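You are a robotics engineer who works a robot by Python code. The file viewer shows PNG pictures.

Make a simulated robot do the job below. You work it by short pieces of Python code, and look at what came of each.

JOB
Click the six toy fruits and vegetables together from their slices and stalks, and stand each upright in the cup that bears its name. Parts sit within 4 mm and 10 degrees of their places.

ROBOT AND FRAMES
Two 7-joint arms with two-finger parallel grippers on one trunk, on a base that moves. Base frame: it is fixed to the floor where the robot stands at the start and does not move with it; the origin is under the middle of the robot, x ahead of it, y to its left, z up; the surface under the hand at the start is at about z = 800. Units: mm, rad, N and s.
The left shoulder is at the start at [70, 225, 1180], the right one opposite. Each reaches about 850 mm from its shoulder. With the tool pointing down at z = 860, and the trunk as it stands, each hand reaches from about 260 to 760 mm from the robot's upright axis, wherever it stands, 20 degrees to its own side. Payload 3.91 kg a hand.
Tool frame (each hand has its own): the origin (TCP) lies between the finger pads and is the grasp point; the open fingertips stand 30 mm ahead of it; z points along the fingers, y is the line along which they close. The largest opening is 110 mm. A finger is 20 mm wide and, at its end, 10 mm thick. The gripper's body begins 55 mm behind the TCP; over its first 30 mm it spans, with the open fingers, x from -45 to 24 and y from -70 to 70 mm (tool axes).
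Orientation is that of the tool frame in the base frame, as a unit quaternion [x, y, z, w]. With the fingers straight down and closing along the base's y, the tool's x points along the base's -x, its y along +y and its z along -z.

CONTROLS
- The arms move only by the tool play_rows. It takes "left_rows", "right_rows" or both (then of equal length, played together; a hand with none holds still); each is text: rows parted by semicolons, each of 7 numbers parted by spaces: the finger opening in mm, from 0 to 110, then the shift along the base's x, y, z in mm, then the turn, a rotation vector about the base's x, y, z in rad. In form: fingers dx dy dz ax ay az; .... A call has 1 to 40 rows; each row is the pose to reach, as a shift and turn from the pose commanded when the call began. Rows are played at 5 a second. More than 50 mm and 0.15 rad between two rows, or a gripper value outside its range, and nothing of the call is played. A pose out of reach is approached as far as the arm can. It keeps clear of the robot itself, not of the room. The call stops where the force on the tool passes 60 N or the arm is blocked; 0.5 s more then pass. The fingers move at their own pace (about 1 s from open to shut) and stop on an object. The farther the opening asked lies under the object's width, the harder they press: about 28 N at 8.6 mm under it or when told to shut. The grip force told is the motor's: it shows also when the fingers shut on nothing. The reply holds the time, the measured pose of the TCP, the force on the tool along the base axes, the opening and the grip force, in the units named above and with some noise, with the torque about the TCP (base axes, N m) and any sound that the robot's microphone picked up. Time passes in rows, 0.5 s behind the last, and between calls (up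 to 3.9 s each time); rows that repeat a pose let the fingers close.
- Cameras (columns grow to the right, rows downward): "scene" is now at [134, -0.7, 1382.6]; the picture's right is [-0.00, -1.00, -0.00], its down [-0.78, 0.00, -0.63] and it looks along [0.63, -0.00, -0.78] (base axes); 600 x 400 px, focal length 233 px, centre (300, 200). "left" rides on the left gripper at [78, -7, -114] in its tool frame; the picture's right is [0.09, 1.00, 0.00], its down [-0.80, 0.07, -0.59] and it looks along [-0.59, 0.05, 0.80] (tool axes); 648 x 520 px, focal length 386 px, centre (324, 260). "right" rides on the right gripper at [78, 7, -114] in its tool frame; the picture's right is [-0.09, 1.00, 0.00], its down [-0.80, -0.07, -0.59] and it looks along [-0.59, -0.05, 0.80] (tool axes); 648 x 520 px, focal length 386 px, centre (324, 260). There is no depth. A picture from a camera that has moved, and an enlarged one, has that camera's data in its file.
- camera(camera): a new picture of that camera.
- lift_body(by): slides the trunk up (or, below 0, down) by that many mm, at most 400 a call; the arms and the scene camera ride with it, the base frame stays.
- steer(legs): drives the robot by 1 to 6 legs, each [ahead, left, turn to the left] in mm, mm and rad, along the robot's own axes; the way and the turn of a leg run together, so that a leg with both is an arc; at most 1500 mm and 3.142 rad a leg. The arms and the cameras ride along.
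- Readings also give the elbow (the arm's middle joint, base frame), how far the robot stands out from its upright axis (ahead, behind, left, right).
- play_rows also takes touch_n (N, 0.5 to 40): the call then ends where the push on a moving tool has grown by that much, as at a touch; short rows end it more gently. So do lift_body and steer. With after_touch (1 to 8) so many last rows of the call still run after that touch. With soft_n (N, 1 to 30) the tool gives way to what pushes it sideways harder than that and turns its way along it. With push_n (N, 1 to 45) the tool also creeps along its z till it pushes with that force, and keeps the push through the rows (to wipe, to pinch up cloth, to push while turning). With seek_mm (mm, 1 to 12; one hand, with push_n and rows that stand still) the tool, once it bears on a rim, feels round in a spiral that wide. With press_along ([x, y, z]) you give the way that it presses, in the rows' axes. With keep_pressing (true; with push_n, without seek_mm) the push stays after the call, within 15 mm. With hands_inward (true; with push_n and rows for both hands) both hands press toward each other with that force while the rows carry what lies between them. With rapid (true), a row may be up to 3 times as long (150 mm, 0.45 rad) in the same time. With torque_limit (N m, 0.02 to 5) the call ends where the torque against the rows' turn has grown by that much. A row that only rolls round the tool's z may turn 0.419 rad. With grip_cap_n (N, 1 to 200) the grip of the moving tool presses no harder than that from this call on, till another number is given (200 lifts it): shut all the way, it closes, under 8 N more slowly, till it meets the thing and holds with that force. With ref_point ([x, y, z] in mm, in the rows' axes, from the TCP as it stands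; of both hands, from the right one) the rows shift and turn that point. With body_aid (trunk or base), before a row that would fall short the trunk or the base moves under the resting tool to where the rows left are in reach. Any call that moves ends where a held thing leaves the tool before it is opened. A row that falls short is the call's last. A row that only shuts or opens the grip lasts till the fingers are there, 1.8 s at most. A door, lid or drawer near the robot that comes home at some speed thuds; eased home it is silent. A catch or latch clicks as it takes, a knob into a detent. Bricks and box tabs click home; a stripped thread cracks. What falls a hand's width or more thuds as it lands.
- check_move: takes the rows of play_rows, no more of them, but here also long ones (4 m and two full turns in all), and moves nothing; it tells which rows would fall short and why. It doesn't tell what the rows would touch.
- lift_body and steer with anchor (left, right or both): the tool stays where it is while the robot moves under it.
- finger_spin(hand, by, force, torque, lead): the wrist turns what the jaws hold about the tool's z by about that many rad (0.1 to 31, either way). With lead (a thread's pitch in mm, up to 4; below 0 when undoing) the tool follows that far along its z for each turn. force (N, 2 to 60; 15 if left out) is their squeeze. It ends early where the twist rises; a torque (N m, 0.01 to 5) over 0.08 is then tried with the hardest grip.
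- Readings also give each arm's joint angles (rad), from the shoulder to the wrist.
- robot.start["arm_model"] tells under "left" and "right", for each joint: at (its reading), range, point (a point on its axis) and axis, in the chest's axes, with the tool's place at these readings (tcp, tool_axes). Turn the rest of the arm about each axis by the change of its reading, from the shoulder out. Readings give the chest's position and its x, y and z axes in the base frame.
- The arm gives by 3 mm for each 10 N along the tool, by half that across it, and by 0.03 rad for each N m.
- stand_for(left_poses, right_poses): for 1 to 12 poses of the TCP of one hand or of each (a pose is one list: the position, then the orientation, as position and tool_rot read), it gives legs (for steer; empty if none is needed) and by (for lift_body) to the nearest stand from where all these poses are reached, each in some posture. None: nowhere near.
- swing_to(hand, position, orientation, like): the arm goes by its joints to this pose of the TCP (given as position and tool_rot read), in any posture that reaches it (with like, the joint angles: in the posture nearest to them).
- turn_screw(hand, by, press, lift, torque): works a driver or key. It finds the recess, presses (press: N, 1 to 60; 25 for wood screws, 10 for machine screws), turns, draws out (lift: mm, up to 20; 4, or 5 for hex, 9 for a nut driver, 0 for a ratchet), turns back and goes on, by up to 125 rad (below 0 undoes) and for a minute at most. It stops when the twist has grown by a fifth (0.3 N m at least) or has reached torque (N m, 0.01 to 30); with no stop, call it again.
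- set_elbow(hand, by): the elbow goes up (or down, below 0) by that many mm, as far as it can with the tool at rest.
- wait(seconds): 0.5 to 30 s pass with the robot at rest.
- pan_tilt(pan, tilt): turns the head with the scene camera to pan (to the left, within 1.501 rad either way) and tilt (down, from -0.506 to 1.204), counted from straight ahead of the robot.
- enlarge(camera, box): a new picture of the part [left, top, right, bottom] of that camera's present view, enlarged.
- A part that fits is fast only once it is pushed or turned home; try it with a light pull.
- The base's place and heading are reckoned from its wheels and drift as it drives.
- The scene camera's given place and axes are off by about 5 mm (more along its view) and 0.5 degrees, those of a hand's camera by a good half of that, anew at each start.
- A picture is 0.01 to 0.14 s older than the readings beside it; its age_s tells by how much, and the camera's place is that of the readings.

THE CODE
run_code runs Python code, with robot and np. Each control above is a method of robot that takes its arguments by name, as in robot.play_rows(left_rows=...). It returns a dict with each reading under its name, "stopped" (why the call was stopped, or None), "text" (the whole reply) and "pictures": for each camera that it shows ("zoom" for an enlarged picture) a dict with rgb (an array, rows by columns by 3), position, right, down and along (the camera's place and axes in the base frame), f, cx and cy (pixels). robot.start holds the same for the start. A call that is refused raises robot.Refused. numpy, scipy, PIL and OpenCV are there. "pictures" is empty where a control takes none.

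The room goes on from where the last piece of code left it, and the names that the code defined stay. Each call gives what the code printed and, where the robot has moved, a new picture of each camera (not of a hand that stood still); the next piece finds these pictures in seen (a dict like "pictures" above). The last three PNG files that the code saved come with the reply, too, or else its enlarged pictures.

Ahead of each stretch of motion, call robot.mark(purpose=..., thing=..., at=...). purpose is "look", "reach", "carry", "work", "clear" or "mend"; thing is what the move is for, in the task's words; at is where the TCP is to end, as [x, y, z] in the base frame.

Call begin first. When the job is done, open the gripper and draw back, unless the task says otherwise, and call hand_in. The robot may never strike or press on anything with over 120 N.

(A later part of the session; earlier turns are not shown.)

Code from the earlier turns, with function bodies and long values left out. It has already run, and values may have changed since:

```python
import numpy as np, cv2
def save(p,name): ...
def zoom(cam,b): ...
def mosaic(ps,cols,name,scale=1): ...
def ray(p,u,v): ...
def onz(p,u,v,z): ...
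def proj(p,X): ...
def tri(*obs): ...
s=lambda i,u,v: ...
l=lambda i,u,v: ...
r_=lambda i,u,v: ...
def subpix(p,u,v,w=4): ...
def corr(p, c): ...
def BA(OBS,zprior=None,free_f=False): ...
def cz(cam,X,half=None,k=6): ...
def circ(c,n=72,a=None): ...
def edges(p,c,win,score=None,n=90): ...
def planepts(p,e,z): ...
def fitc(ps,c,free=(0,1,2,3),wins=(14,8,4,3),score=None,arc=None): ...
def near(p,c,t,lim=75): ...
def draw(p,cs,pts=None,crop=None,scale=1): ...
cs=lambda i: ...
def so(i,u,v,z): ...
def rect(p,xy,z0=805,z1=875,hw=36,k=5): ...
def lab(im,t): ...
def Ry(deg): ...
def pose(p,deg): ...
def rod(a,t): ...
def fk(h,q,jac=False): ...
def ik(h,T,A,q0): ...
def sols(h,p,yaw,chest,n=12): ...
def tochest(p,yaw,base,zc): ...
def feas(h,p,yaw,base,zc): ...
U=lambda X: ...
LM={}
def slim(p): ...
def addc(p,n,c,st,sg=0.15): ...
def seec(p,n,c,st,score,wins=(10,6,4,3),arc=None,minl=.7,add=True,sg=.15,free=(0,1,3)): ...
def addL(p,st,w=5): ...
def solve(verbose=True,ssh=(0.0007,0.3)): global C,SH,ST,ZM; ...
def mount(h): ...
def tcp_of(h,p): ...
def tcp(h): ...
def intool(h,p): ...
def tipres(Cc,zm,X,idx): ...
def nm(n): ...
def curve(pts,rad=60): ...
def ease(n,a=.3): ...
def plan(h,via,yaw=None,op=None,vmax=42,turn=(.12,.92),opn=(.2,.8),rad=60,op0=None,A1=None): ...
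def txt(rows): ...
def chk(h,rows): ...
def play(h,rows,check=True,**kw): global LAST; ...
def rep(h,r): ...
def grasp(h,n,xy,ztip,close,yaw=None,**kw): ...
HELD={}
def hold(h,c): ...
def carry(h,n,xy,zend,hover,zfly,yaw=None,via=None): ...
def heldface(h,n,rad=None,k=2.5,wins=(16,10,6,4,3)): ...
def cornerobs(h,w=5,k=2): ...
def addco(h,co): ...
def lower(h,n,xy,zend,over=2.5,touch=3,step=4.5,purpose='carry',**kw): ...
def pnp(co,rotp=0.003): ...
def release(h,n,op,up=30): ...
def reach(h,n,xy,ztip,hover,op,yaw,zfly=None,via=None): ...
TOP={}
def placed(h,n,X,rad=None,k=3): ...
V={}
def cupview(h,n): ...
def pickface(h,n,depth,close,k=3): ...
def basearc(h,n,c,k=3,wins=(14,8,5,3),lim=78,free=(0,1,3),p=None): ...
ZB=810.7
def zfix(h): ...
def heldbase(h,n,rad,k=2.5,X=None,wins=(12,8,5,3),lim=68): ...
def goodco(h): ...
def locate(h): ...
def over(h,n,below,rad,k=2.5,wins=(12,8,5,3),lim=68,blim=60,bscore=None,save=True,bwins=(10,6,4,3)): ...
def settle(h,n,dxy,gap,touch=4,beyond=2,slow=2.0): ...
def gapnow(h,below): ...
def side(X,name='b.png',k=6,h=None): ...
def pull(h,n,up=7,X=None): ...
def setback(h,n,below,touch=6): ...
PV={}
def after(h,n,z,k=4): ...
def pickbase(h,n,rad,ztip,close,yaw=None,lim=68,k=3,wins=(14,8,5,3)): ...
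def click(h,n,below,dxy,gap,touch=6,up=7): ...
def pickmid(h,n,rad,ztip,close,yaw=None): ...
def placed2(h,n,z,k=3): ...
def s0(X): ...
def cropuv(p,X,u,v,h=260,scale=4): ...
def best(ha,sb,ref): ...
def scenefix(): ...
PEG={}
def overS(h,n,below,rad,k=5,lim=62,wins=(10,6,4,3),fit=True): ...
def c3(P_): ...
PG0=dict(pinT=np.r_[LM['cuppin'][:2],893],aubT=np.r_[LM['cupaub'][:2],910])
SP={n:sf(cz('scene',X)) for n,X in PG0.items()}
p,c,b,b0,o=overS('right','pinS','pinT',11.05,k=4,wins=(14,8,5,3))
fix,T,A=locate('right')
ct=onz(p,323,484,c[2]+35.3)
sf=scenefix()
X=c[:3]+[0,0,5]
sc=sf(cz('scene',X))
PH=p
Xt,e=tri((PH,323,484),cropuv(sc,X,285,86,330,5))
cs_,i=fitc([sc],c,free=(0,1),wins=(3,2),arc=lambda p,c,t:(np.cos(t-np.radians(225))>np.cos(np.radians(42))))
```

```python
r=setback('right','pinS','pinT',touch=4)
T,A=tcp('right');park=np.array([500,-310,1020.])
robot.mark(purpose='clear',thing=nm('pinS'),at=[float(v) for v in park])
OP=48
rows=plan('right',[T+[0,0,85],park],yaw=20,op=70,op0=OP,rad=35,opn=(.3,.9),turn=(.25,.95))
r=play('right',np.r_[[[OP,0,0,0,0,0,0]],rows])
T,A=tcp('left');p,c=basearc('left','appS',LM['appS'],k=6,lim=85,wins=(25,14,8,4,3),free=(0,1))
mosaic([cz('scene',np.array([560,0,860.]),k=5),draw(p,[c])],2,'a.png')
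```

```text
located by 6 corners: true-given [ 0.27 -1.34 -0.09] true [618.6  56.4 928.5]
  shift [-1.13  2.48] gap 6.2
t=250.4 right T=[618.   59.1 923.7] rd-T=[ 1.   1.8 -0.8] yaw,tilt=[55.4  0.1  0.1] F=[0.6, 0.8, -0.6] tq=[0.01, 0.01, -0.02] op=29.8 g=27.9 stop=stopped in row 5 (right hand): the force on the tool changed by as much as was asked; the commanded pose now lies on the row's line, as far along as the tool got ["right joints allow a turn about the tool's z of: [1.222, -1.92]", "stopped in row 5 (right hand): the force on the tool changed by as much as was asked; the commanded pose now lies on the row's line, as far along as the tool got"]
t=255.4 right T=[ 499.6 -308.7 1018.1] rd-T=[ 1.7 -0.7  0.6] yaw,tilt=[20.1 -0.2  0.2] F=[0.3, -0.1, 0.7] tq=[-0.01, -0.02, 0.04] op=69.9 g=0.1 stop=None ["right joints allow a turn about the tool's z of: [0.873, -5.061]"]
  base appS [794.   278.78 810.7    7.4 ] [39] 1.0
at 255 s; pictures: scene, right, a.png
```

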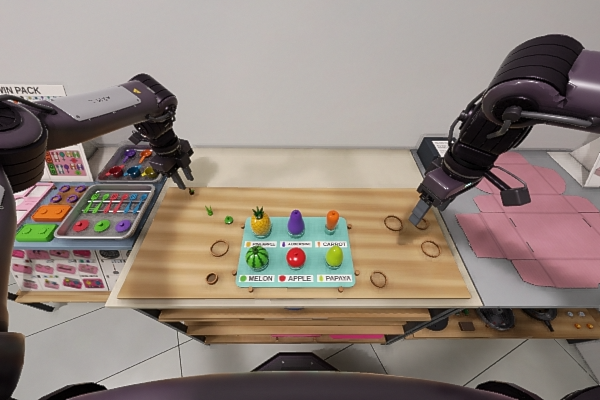

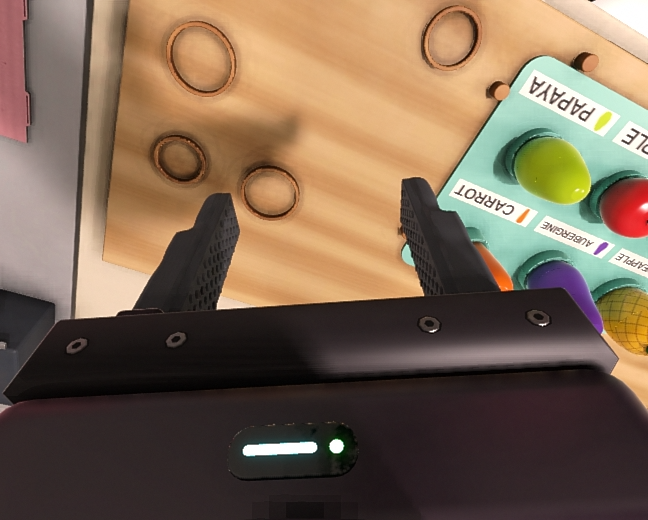

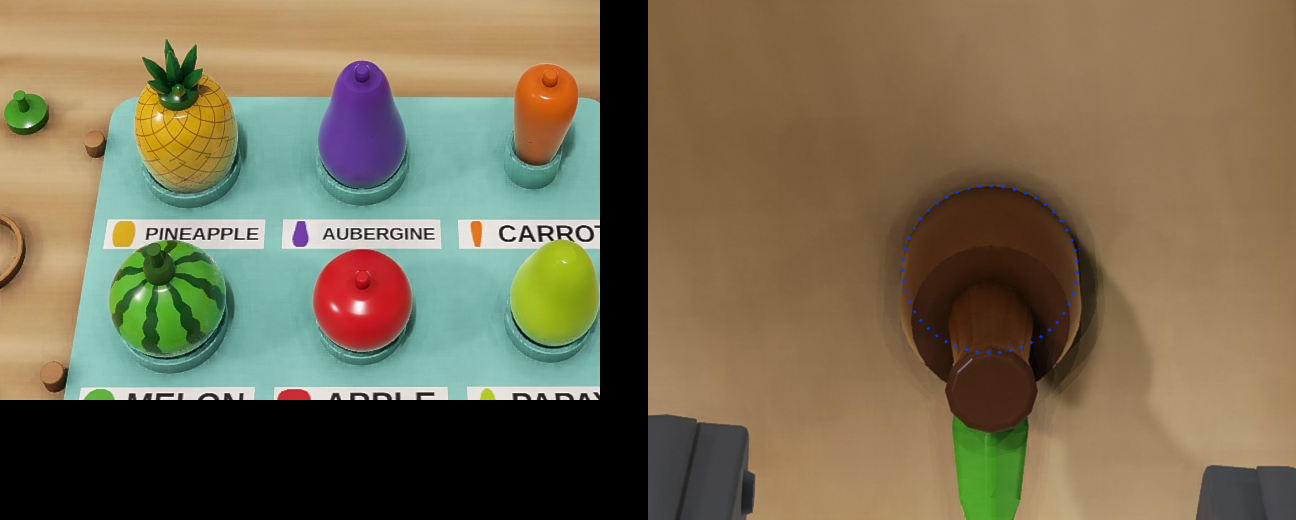

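```python
def pickS(h,n,c,ztip,close,rad,lim=62):
    r=grasp(h,n,c[:2],ztip,close)
    T,A=tcp(h);p=cz(h,np.r_[T[:2],ZB+8],k=5)
    zb=ZB-0.5*(r[h+'_position'][2]-T[2]-0.5)
    p,c=basearc(h,n,np.r_[T[:2],zb,rad],p=p,free=(0,1),lim=lim,wins=(30,16,8,4,3));print('  held',hold(h,c).round(2));mosaic([draw(p,[c])],1,'c.png',.8);return r
r=pickS('left','appS',c,814,6,7.45)
assert 12<r['left_opening']<16
r=carry('left','appS',TOP['appT'][:2],TOP['appT'][2]+HELD['left'][2],26,980,yaw=-70)
p,c,b,b0,o=overS('left','appS','appT',7.45)
```

```text
t=257.3 left T=[793.7 277.5 845.9] rd-T=[ 0.8  2.5 -0.1] yaw,tilt=[-1.169e+02  1.000e-01  2.000e-01] F=[0.4, 0.0, 0.1] tq=[-0.02, -0.01, -0.03] op=13.9 g=23.8 stop=None ["left joints allow a turn about the tool's z of: [3.316, -3.316]"]
  target [794.  278.8 844. ]
  base appS [793.73 277.12 810.99   7.45] [30] 1.0
  held [-0.42  0.29 34.88]
t=262.3 left T=[507.6 -22.9 922.2] rd-T=[ 0.  -0.4  1.4] yaw,tilt=[-70.4  -0.2  -0.1] F=[0.3, 0.2, -0.3] tq=[-0.01, 0.01, 0.0] op=13.9 g=24.1 stop=None ["left joints allow a turn about the tool's z of: [4.887, -0.873]"]
  target [507.7 -26.6 923.1] 20
  located by 13 corners: true-given [ 0.54 -0.71  0.11] true [508.1 -23.6 922.3]
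  base appS [508.57 -24.03 887.41   7.45] [31] 1.0
  peg [508.3 -27.4 862.2   4. ] [38] 1.0 in hand [-0.41  0.21 34.88] was [-0.42  0.29 34.88] | peg vs predicted [ 0.2  -0.48] | held-peg [ 0.28  3.35 25.21] held-predicted [0.47 2.87]
at 262 s; pictures: scene, left, c.png, a.png
```

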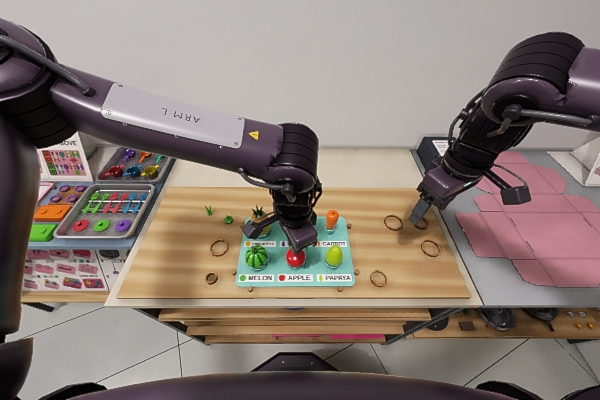

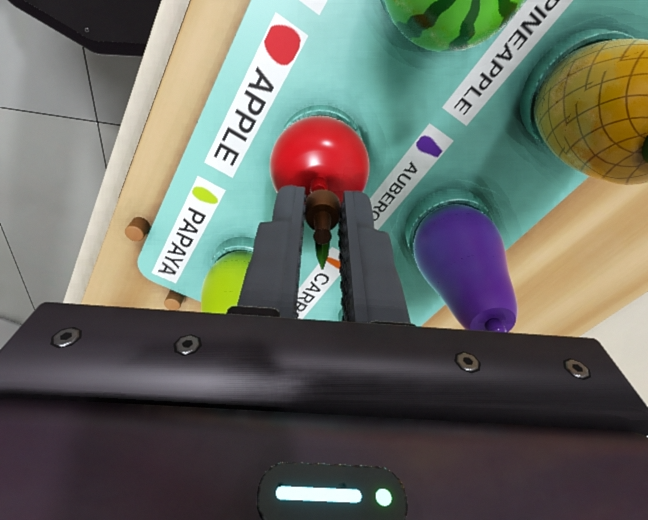

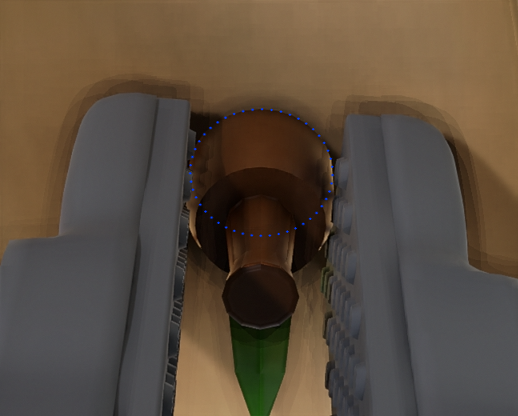

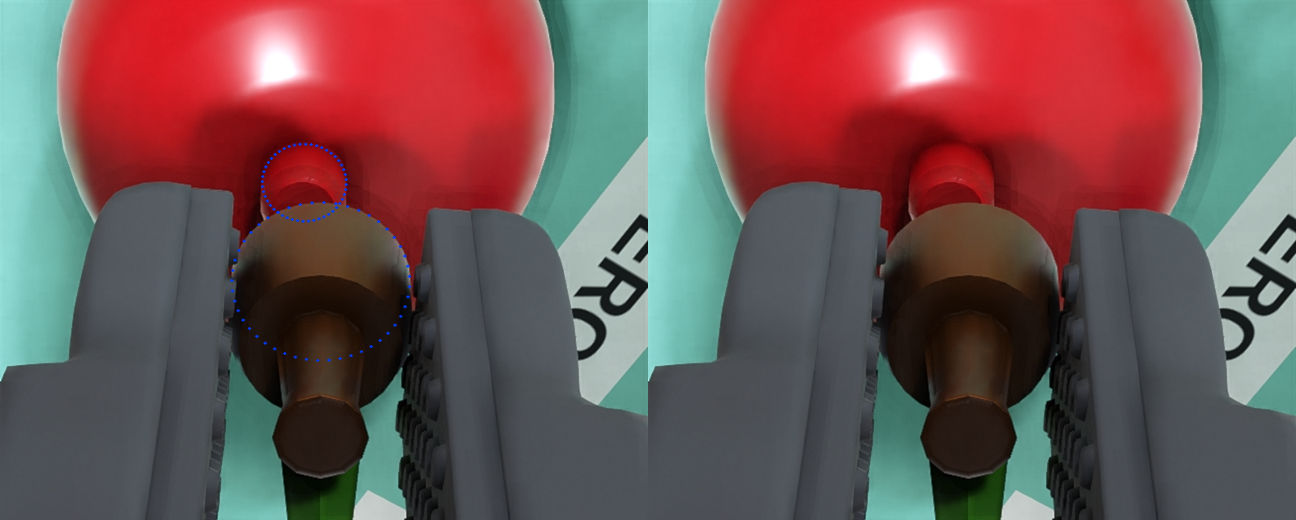

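```python
HELD['left']=o
r=click('left','appS','appT',((b+b0)/2-c)[:2]*.9,(c-b)[2],touch=5,up=6)
```

```text
t=264.8 left T=[507.5 -27.5 896.9] rd-T=[0.7 1.5 0.8] yaw,tilt=[-70.3  -0.1  -0.1] F=[0.1, 0.1, 0.4] tq=[0.03, -0.01, -0.06] op=13.9 g=24.0 stop=stopped in row 10 (left hand): the force on the tool changed by as much as was asked; the commanded pose now lies on the row's line, as far along as the tool got ["left joints allow a turn about the tool's z of: [4.538, -0.873]", 'heard: snap', "stopped in row 10 (left hand): the force on the tool changed by as much as was asked; the commanded pose now lies on the row's line, as far along as the tool got"]
  located by 13 corners: true-given [-0.06  0.72  0.33] true [507.4 -26.8 897.3]
  held-lower [-0.24 -0.31  0.19]
t=265.5 left T=[506.7 -28.3 902.8] rd-T=[1.2 2.1 2. ] yaw,tilt=[-70.3  -0.2  -0.2] F=[-0.1, -0.1, -0.3] tq=[0.04, 0.02, 0.01] op=13.9 g=23.9 stop=None ["left joints allow a turn about the tool's z of: [4.538, -0.873]"]
at 265 s; pictures: scene, left, b.png
```

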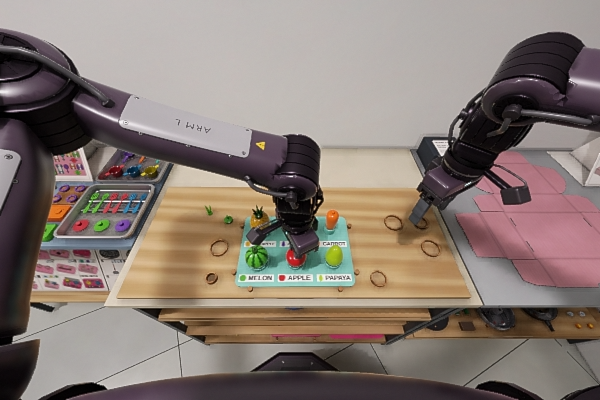

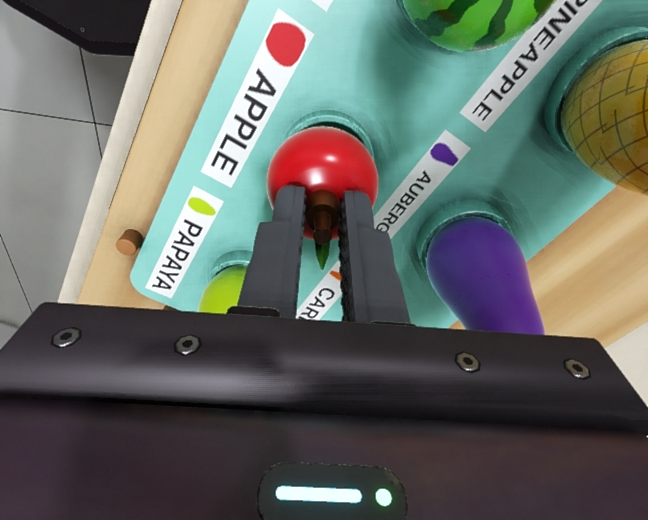

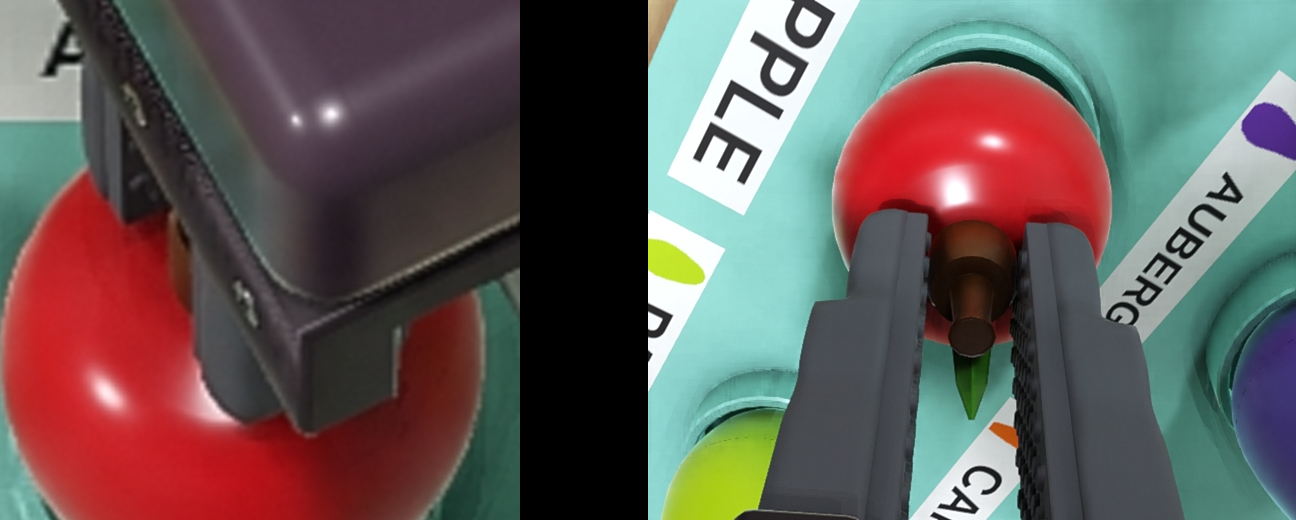

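```python
def rose(h,n,z0,rad,lim=60):
    fix,T,A=locate(h);X=T+A.apply(HELD[h]);p=fix(cz(h,np.r_[X[:2],z0+5],k=2.5))
    cc,i=fitc([p],np.r_[X[:2],z0+4,rad],free=(2,),wins=(14,8,4,3),arc=lambda p,c,t:near(p,c,t,lim));print('  rose by',(cc[2]-z0).round(1),'hand by',(X[2]-TOP[n][2]).round(1),i['n'],i['inl']);return cc[2]-z0
assert rose('left','appT',839.1,25.15)>3
r=setback('left','appS','appT',touch=4)
r=release('left','appS',32,up=34)
p1=after('left','appS',860,k=3)
r=reach('left','aubS',LM['aubS'][:2],812.8,44,40,-55,zfly=978)
p,c=basearc('left','aubS',LM['aubS'],k=5,lim=80,wins=(16,10,5,3))
mosaic([p1,draw(p,[c])],2,'a.png',.9)
```

```text
located by 14 corners: true-given [-0.56  0.82  0.45] true [506.2 -27.5 903.2]
  rose by 4.9 hand by 6.2 [30] 0.87
  located by 14 corners: true-given [-0.56  0.83  0.45] true [506.2 -27.5 903.3]
  shift [1.63 1.66] gap 6.2
t=266.8 left T=[508.  -25.8 896.5] rd-T=[1.1 2.  0.8] yaw,tilt=[-70.3  -0.2  -0.2] F=[0.4, 0.2, 1.3] tq=[0.0, -0.01, 0.03] op=13.9 g=23.2 stop=stopped in row 4 (left hand): the force on the tool changed by as much as was asked; the commanded pose now lies on the row's line, as far along as the tool got ["left joints allow a turn about the tool's z of: [4.538, -0.873]", "stopped in row 4 (left hand): the force on the tool changed by as much as was asked; the commanded pose now lies on the row's line, as far along as the tool got"]
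t=268.4 left T=[508.2 -27.3 931.1] rd-T=[ 0.   2.8 -0.2] yaw,tilt=[-70.3  -0.3  -0. ] F=[-0.4, -0.4, -0.3] tq=[-0.04, 0.01, -0.01] op=32.0 g=0.1 stop=None ["left joints allow a turn about the tool's z of: [5.236, -0.873]"]
  located by 14 corners: true-given [-0.45  0.69  0.23] true [507.7 -26.6 931.3]
t=271.2 left T=[665.8 155.7 887.5] rd-T=[ 1.8  2.  -0.2] yaw,tilt=[-54.8   0.2  -0.1] F=[0.1, 0.7, -0.8] tq=[0.01, 0.03, 0.01] op=39.7 g=0.0 stop=None ["left joints allow a turn about the tool's z of: [4.887, -1.396]"]
  target [666.2 154.9 886.8] 12
  base aubS [666.64 153.36 810.7   12.42] [38] 0.97
at 271 s; pictures: scene, left, a.png
```

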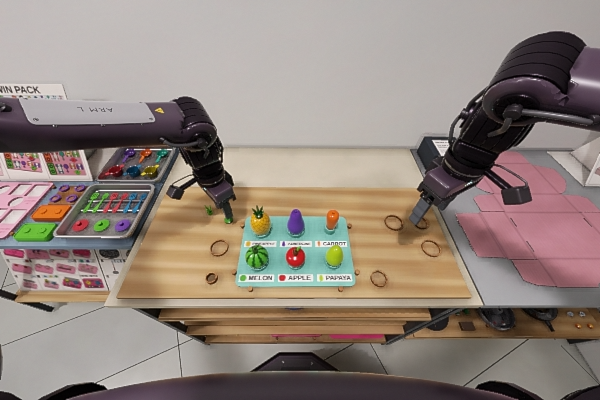

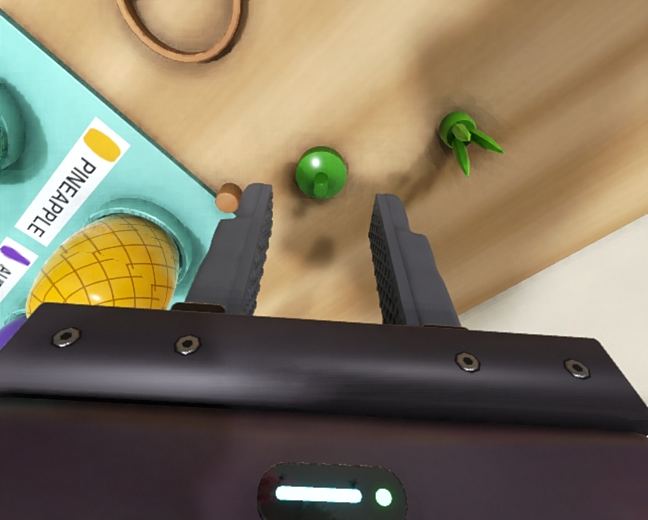

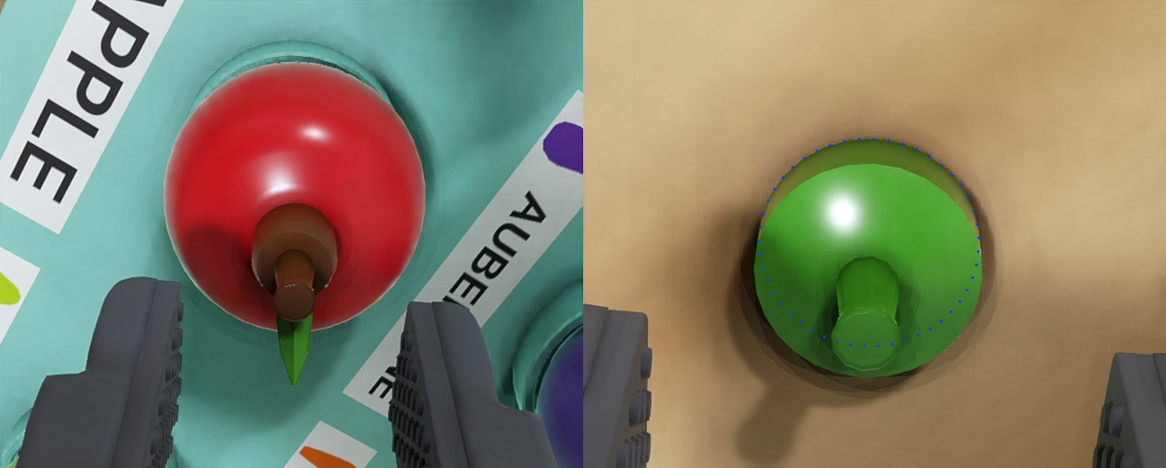

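```python
V['carS2']=cz('left',LM['carS'][:3]+[0,0,15],k=5)
r=pickS('left','aubS',c,812.3,15.5,12.35)
assert 22<r['left_opening']<26
r=carry('left','aubS',TOP['aubT'][:2],TOP['aubT'][2]+HELD['left'][2],30,982,yaw=-58)
p,c,b,b0,o=overS('left','aubS','aubT',12.35,k=4)
```

```text
t=273.1 left T=[666.2 153.1 841.6] rd-T=[1.3 2.3 1.3] yaw,tilt=[-54.8  -0.1  -0.1] F=[-0.4, -0.4, -0.4] tq=[0.02, -0.01, -0.02] op=23.5 g=21.0 stop=None ["left joints allow a turn about the tool's z of: [4.887, -1.396]"]
  target [666.6 153.4 842.3]
  base aubS [666.02 154.12 810.28  12.35] [28] 1.0
  held [ 1.06  0.38 31.28]
t=275.9 left T=[605.2 -39.9 964.3] rd-T=[1.2 2.6 0.1] yaw,tilt=[-58.5   0.2   0.2] F=[-0.7, -0.1, -0.3] tq=[0.03, 0.02, -0.02] op=23.4 g=27.6 stop=None ["left joints allow a turn about the tool's z of: [5.411, -1.047]"]
  target [603.4 -40.6 964.8] 12
  located by 10 corners: true-given [-0.33  0.22  0.08] true [604.8 -39.7 964.4]
  base aubS [604.44 -38.77 933.1   12.35] [31] 1.0
  peg [603.3 -39.6 903.5   4. ] [33] 1.0 in hand [ 0.84  0.18 31.28] was [ 1.06  0.38 31.28] | peg vs predicted [ 0.08 -0.09] | held-peg [ 1.15  0.82 29.6 ] held-predicted [1.24 0.73]
at 276 s; pictures: scene, left, c.png, a.png
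```

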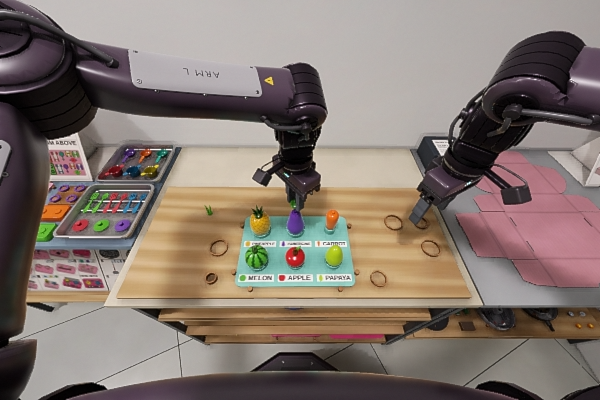

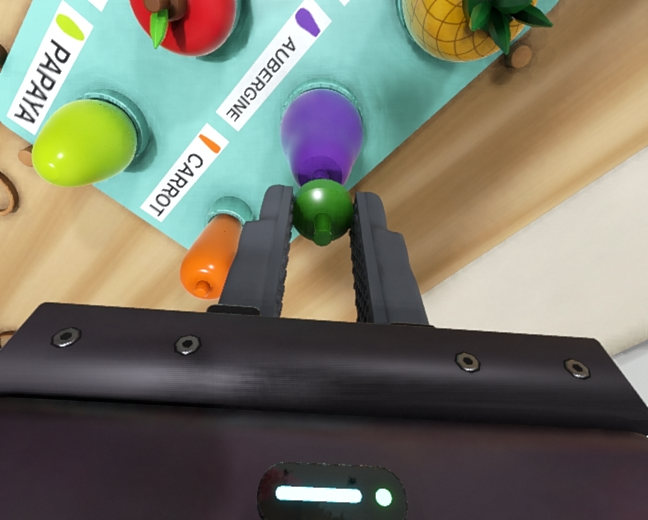

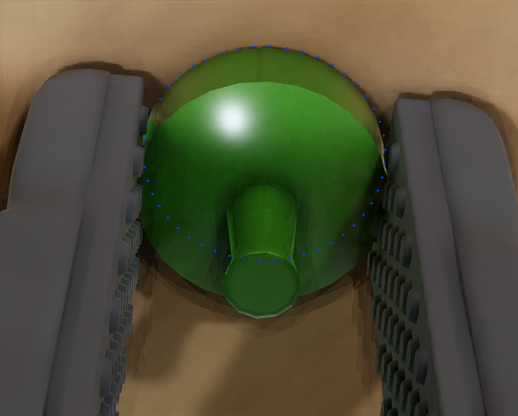

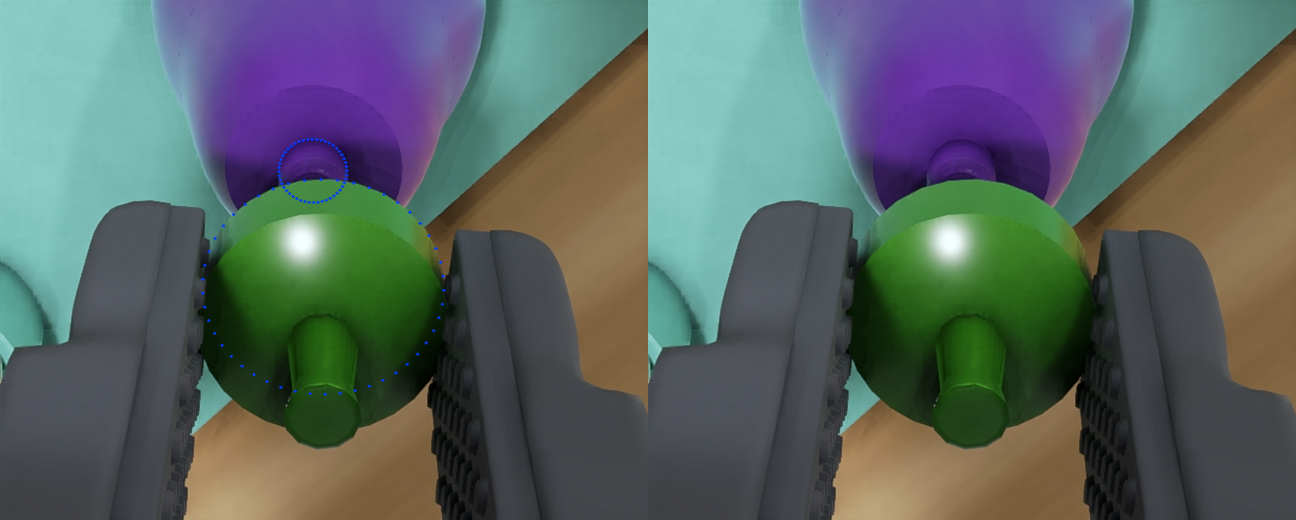

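```python
HELD['left']=o
r=click('left','aubS','aubT',((b+b0)/2-c)[:2]*.9,(c-b)[2],touch=5,up=6)
```

```text
t=278.6 left T=[604.  -42.5 935.7] rd-T=[0.9 2.2 0.7] yaw,tilt=[-58.4   0.2   0.1] F=[-0.3, -0.4, 0.1] tq=[-0.02, 0.0, 0.04] op=23.4 g=27.5 stop=stopped in row 11 (left hand): the force on the tool changed by as much as was asked; the commanded pose now lies on the row's line, as far along as the tool got ["left joints allow a turn about the tool's z of: [5.411, -1.047]", 'heard: snap', "stopped in row 11 (left hand): the force on the tool changed by as much as was asked; the commanded pose now lies on the row's line, as far along as the tool got"]
  located by 10 corners: true-given [-0.7   1.37  0.34] true [603.3 -41.2 936.1]
  held-lower [-0.3  -0.75  1.28]
t=279.3 left T=[603.5 -42.  940.3] rd-T=[-0.   1.4  1.9] yaw,tilt=[-58.4   0.1   0.1] F=[0.2, -0.3, -0.6] tq=[0.03, 0.01, -0.02] op=23.4 g=26.8 stop=None ["left joints allow a turn about the tool's z of: [5.411, -1.047]"]
at 279 s; pictures: scene, left, b.png
```

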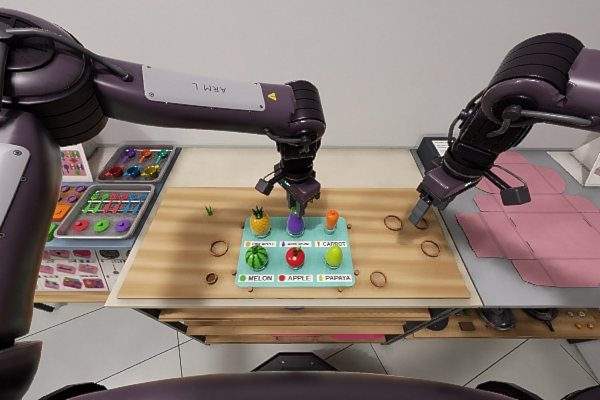

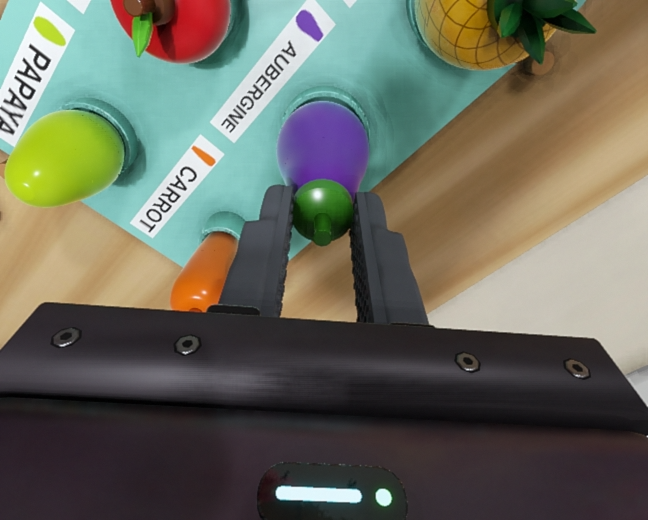

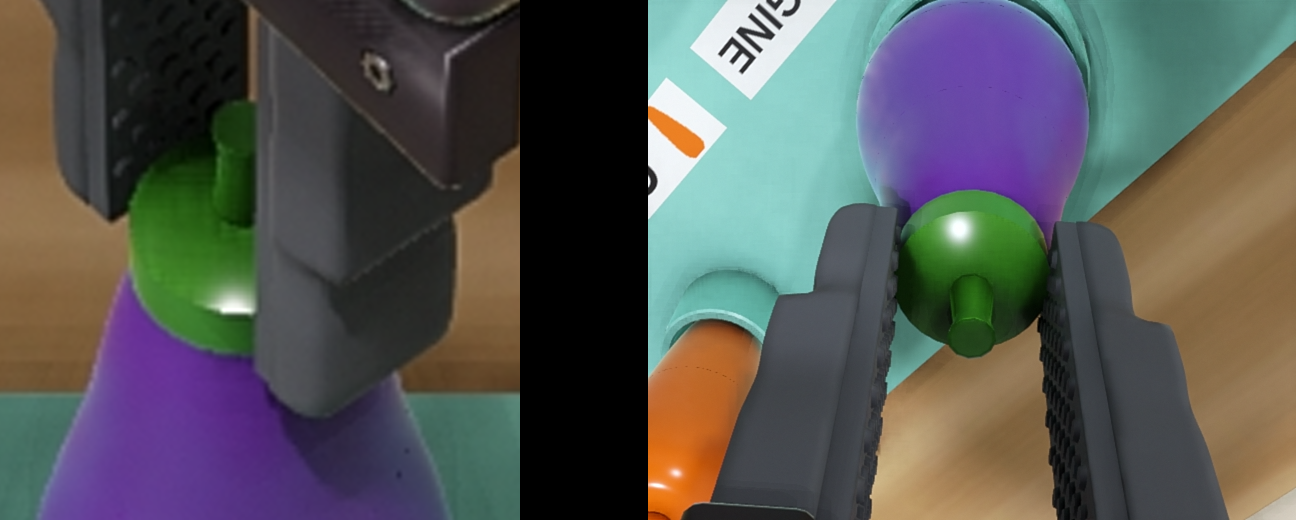

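```python
fix,T,A=locate('left');X=T+A.apply(HELD['left']);pz=fix(cz('left',T+A.apply(HELD['left']),k=2.5))
Tg,Ag=tcp('left');pz=fix(cz('left',Tg+Ag.apply(HELD['left']),k=2.5))
zz=np.arange(865,890,.1);e=[abs(np.linalg.norm(onz(pz,322,89,z)[:2]-X[:2])-18.35) for z in zz];print('seam rose by',zz[np.argmin(e)]-873.3,'hand by',X[2]-TOP['aubT'][2])
assert zz[np.argmin(e)]-873.3>3
r=setback('left','aubS','aubT',touch=4)
r=release('left','aubS',40,up=38)
p1=after('left','aubS',890,k=3)
r=reach('left','carS',LM['carS'][:2],812.8,56,31,-69,zfly=980)
p,c=basearc('left','carS',LM['carS'],k=5,lim=75,wins=(22,12,6,3),free=(0,1))
mosaic([p1,draw(p,[c])],2,'a.png')
```

```text
located by 10 corners: true-given [-0.19  1.    0.86] true [603.3 -41.  941.1]
seam rose by 7.400000000003615 hand by 6.341869709158914
  located by 10 corners: true-given [-0.19  1.    0.86] true [603.3 -41.  941.1]
  shift [0.21 0.7 ] gap 6.3
t=280.7 left T=[602.9 -42.4 935.3] rd-T=[1.3 1.2 0.7] yaw,tilt=[-58.4   0.1   0.1] F=[0.2, -0.4, -0.1] tq=[0.0, 0.02, 0.05] op=23.4 g=28.4 stop=stopped in row 4 (left hand): the force on the tool changed by as much as was asked; the commanded pose now lies on the row's line, as far along as the tool got ["left joints allow a turn about the tool's z of: [5.411, -1.047]", "stopped in row 4 (left hand): the force on the tool changed by as much as was asked; the commanded pose now lies on the row's line, as far along as the tool got"]
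t=282.6 left T=[602.2 -40.6 974.6] rd-T=[2.6 2.4 0.2] yaw,tilt=[-58.4   0.2   0.1] F=[0.1, -0.3, -0.4] tq=[0.0, -0.01, -0.03] op=40.3 g=0.0 stop=None ["left joints allow a turn about the tool's z of: [5.411, -1.047]"]
  located by 10 corners: true-given [ 0.79  0.78 -0.44] true [603.  -39.8 974.2]
t=285.7 left T=[702.3 212.  897.9] rd-T=[0.5 1.9 0.4] yaw,tilt=[-68.8  -0.2  -0.1] F=[0.1, -0.3, 0.2] tq=[-0.01, 0.0, 0.04] op=31.3 g=0.1 stop=None ["left joints allow a turn about the tool's z of: [4.363, -1.745]"]
  target [700.7 212.5 898.8] 12
  base carS [700.92 211.08 810.7    7.4 ] [38] 1.0
at 286 s; pictures: scene, left, a.png
```

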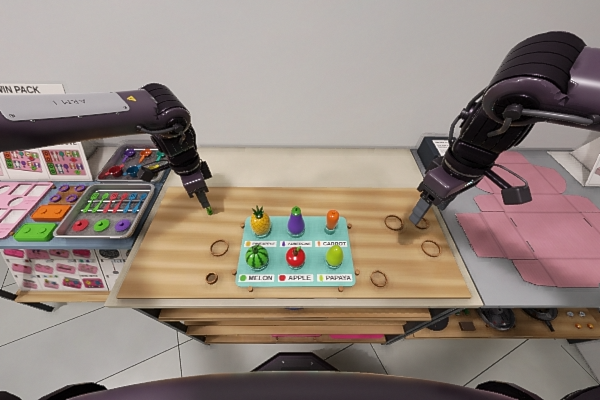

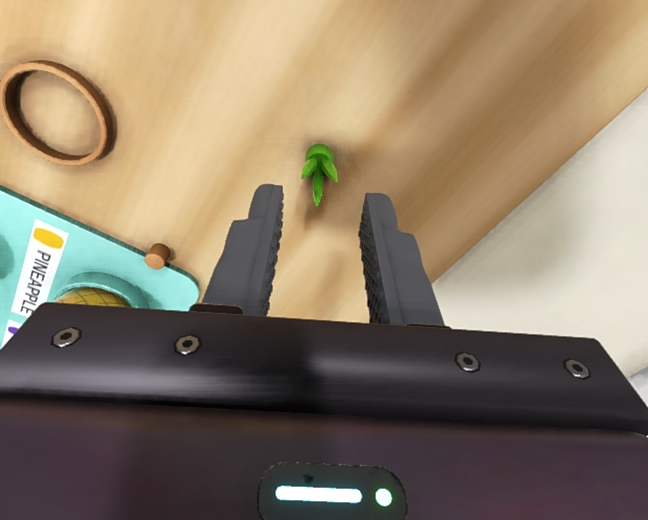

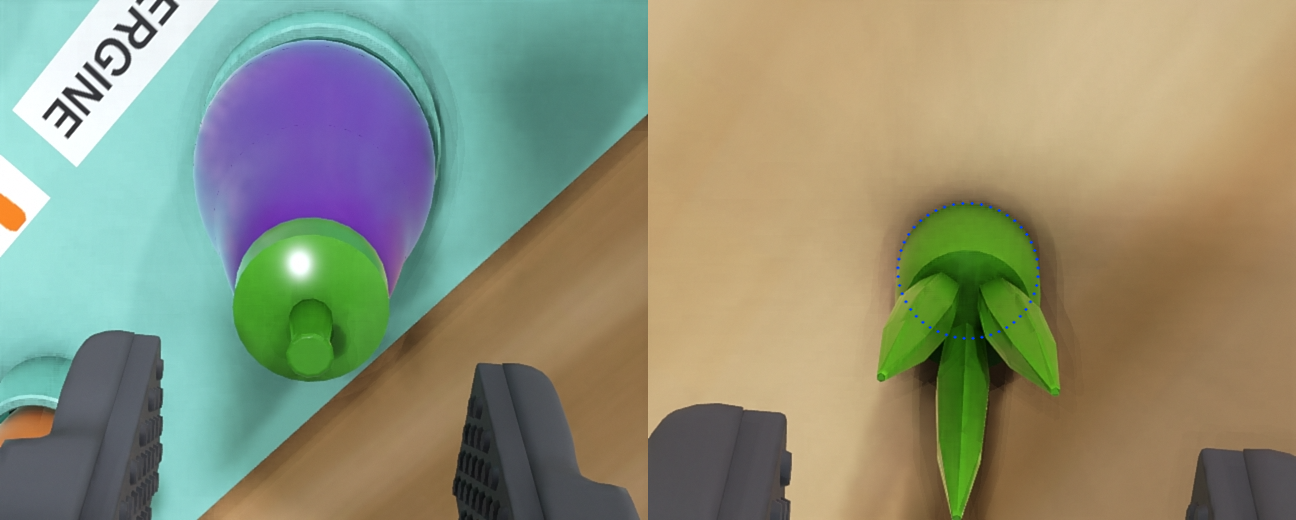

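```python
r=pickS('left','carS',c,812.6,6,7.45)
assert 12<r['left_opening']<18
r=carry('left','carS',TOP['carT'][:2],TOP['carT'][2]+HELD['left'][2],26,982,yaw=-62)
p,c,b,b0,o=overS('left','carS','carT',7.45)
sf=scenefix();X=c[:3]+[0,0,3];sc=sf(cz('scene',X))
mosaic([draw(sc,[c,TOP['carT']],pts=np.array([PEG['carT']]),crop=(X,330),scale=5)],1,'b.png')
```

```text
t=288.3 left T=[700.8 211.6 843.5] rd-T=[ 1.2  0.6 -0.7] yaw,tilt=[-68.9  -0.   -0.1] F=[-0.2, 0.1, 0.5] tq=[0.0, 0.01, 0.02] op=15.6 g=24.2 stop=None ["left joints allow a turn about the tool's z of: [4.363, -1.92]"]
  target [700.9 211.1 842.6]
  base carS [701.85 210.65 811.3    7.45] [31] 1.0
  held [-1.25  0.59 32.2 ]
t=292.9 left T=[ 589.  -136.2  956.9] rd-T=[1.  1.4 0.6] yaw,tilt=[-62.1  -0.    0.1] F=[0.1, -0.3, -0.4] tq=[0.02, -0.01, 0.0] op=15.5 g=23.6 stop=None ["left joints allow a turn about the tool's z of: [1.92, -1.047]"]
  target [ 588.7 -135.8  957.6] 18
  located by 5 corners: true-given [-0.27  1.12  0.4 ] true [ 588.7 -135.1  957.3]
  base carS [ 589.75 -135.92  925.12    7.45] [31] 1.0
  peg [ 589.7 -137.   899.4    4. ] [31] 1.0 in hand [-1.25  0.53 32.2 ] was [-1.25  0.59 32.2 ] | peg vs predicted [-0.08 -0.39] | held-peg [ 0.03  1.06 25.72] held-predicted [-0.05  0.68]
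  scene located by 24 [-0.26  1.02  0.  ]
at 293 s; pictures: scene, left, c.png, a.png, b.png
```

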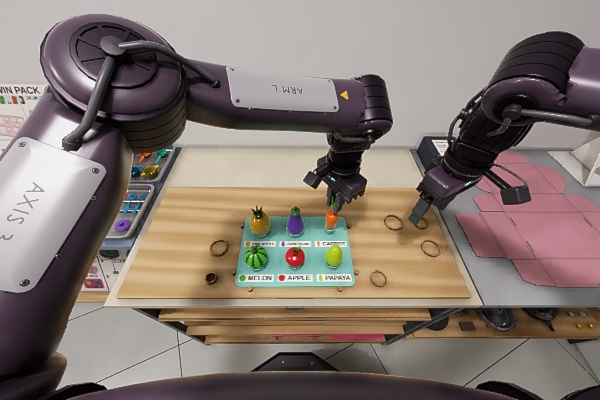

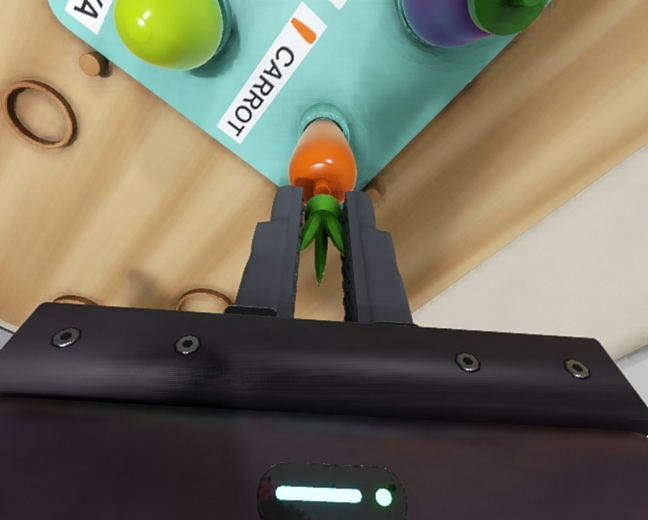

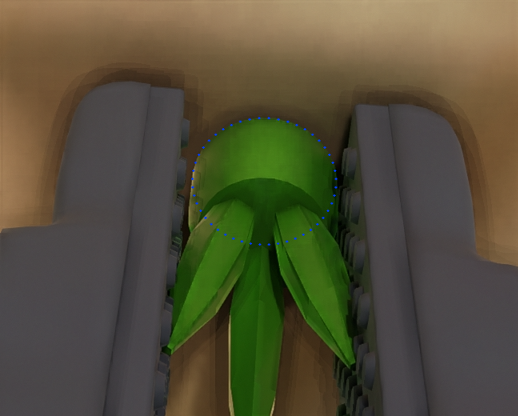

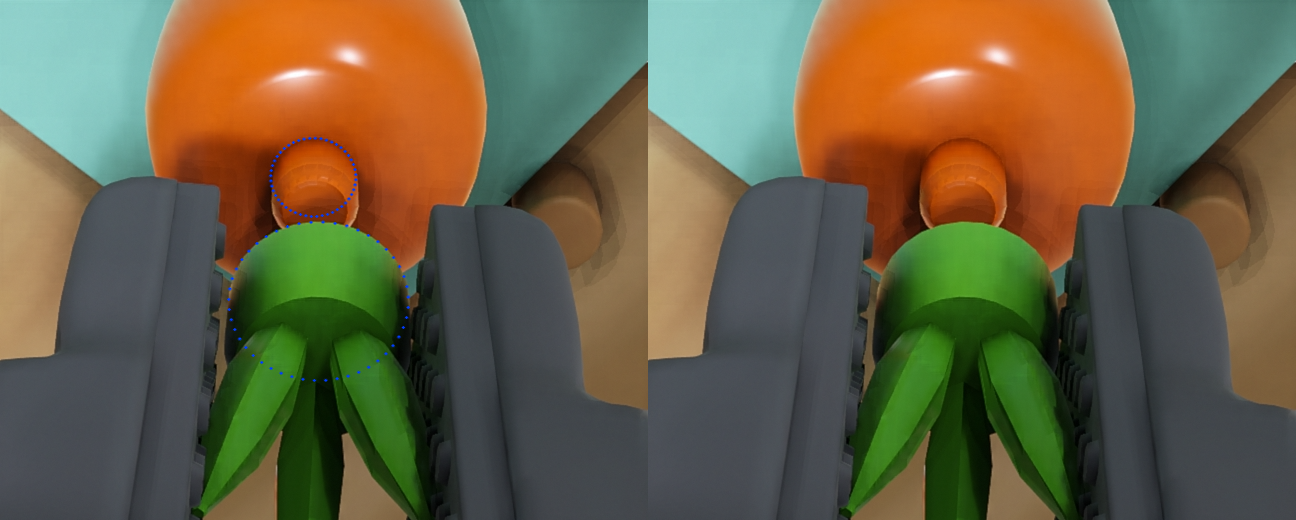

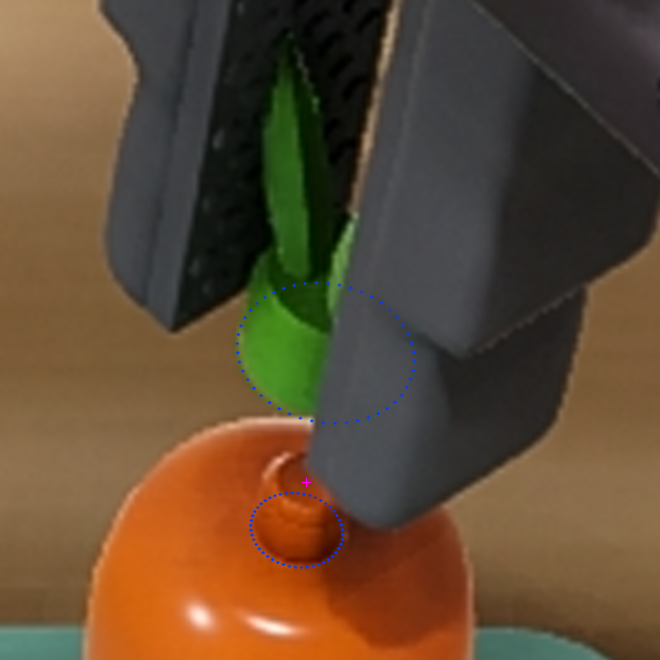

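```python
HELD['left']=o
r=click('left','carS','carT',((b+b0)/2-c)[:2]*.9,(c-b)[2],touch=5,up=6)
```

```text
t=295.5 left T=[ 588.7 -138.6  931.5] rd-T=[1.3 2.8 1.2] yaw,tilt=[-62.2   0.    0.1] F=[-0.3, -1.0, 1.1] tq=[-0.01, 0.01, -0.03] op=15.5 g=24.1 stop=stopped in row 10 (left hand): the force on the tool changed by as much as was asked; the commanded pose now lies on the row's line, as far along as the tool got ["left joints allow a turn about the tool's z of: [1.745, -1.047]", 'heard: snap', "stopped in row 10 (left hand): the force on the tool changed by as much as was asked; the commanded pose now lies on the row's line, as far along as the tool got"]
  located by 4 corners: true-given [-0.43  1.91  0.54] true [ 588.3 -136.7  932.1]
  held-lower [-0.46 -0.83  0.47]
t=296.2 left T=[ 588.6 -136.3  937.7] rd-T=[0.9 1.6 0.2] yaw,tilt=[-62.1  -0.1   0. ] F=[-0.5, 0.1, -1.1] tq=[0.03, -0.03, 0.04] op=15.5 g=23.7 stop=None ["left joints allow a turn about the tool's z of: [1.745, -1.047]"]
at 296 s; pictures: scene, left, b.png
```

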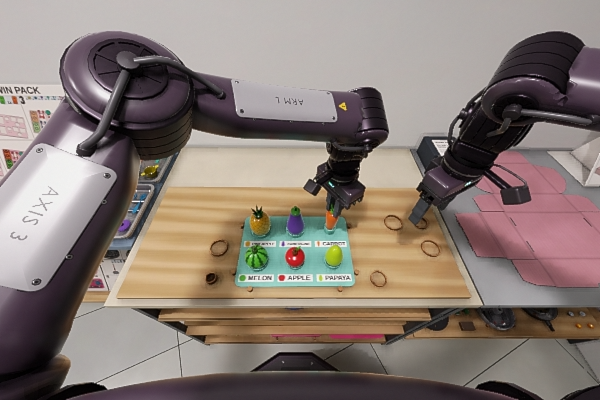

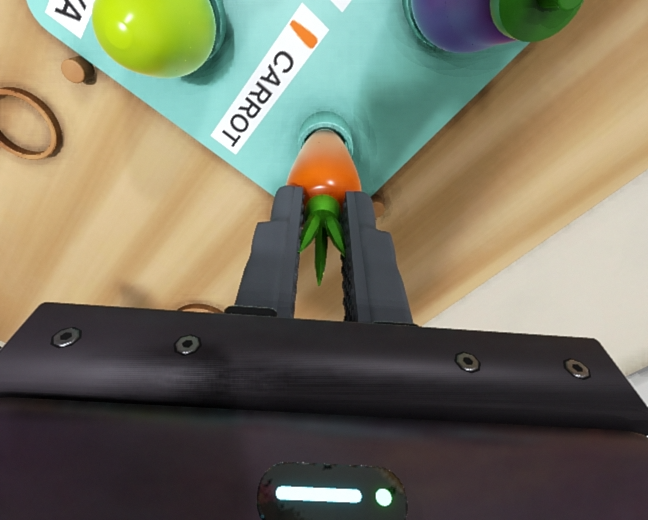

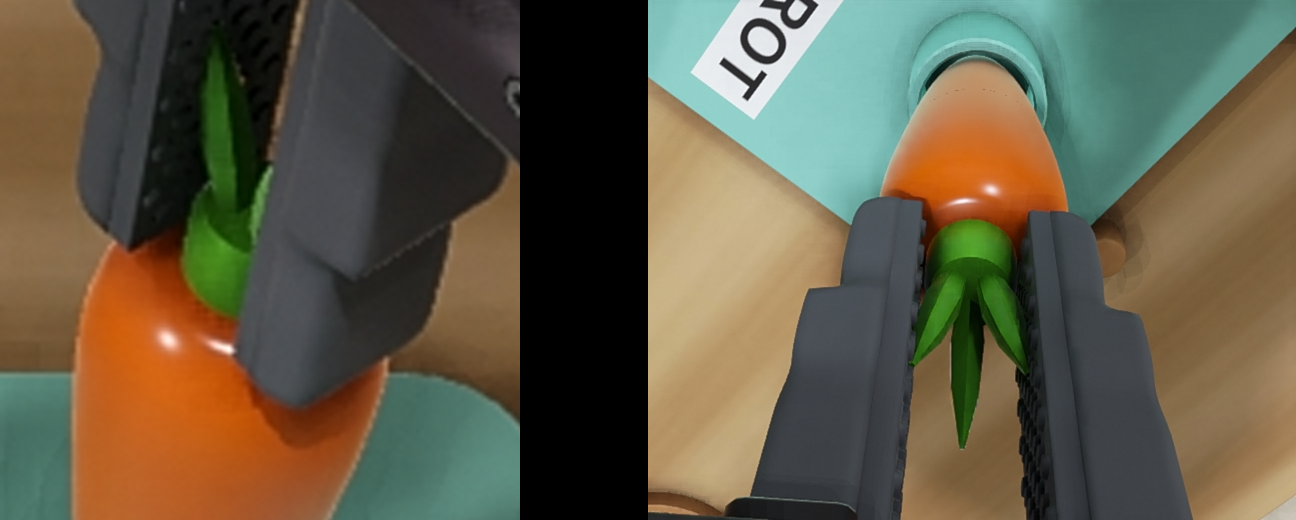

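```python
r=setback('left','carS','carT',touch=4)
g=gapnow('left','carT');assert abs(g[2])<2
T,A=tcp('left');park=np.array([560,290,1040.])
robot.mark(purpose='clear',thing=nm('carS'),at=[float(v) for v in park])
rows=plan('left',[T+[0,0,100],park],yaw=-35,op=70,op0=36,rad=35,opn=(.3,.9),turn=(.25,.95))
r=play('left',np.r_[[[36,0,0,0,0,0,0]],rows])
sf=scenefix()
ims=[]
for n in ['pin','aub','car','mel','app','pap']:
    X=np.r_[LM['cup'+n][:2],870];p=sf(cz('scene',X));ax=np.array([np.r_[X[:2],z] for z in range(816,945,8)])
    ims.append(draw(p,[],pts=None,crop=(X,230),scale=1.7));V['fin'+n]=p
mosaic(ims,3,'a.png')
```

```text
located by 6 corners: true-given [-0.64  0.48  0.07] true [ 587.9 -135.8  937.7]
  shift [0.73 0.33] gap 6.1
t=297.5 left T=[ 589.  -136.6  932.5] rd-T=[ 1.   0.5 -0.4] yaw,tilt=[-62.1   0.1   0.1] F=[-0.1, -0.1, 0.4] tq=[-0.01, -0.01, 0.0] op=15.5 g=24.0 stop=stopped in row 4 (left hand): the force on the tool changed by as much as was asked; the commanded pose now lies on the row's line, as far along as the tool got ["left joints allow a turn about the tool's z of: [1.745, -1.047]", "stopped in row 4 (left hand): the force on the tool changed by as much as was asked; the commanded pose now lies on the row's line, as far along as the tool got"]
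  located by 5 corners: true-given [ 0.33  0.72 -0.47] true [ 589.4 -135.9  932.1]
  held-lower [ 0.54 -0.1   0.47]
t=302.9 left T=[ 560.3  290.4 1040.3] rd-T=[0.5 2.  0.4] yaw,tilt=[-34.9  -0.2   0.2] F=[-1.4, -0.3, 0.5] tq=[-0.03, 0.01, 0.02] op=69.6 g=0.0 stop=None ["left joints allow a turn about the tool's z of: [4.887, -1.047]"]
  scene located by 23 [-0.31  0.97  0.  ]
at 303 s; pictures: scene, left, a.png
```

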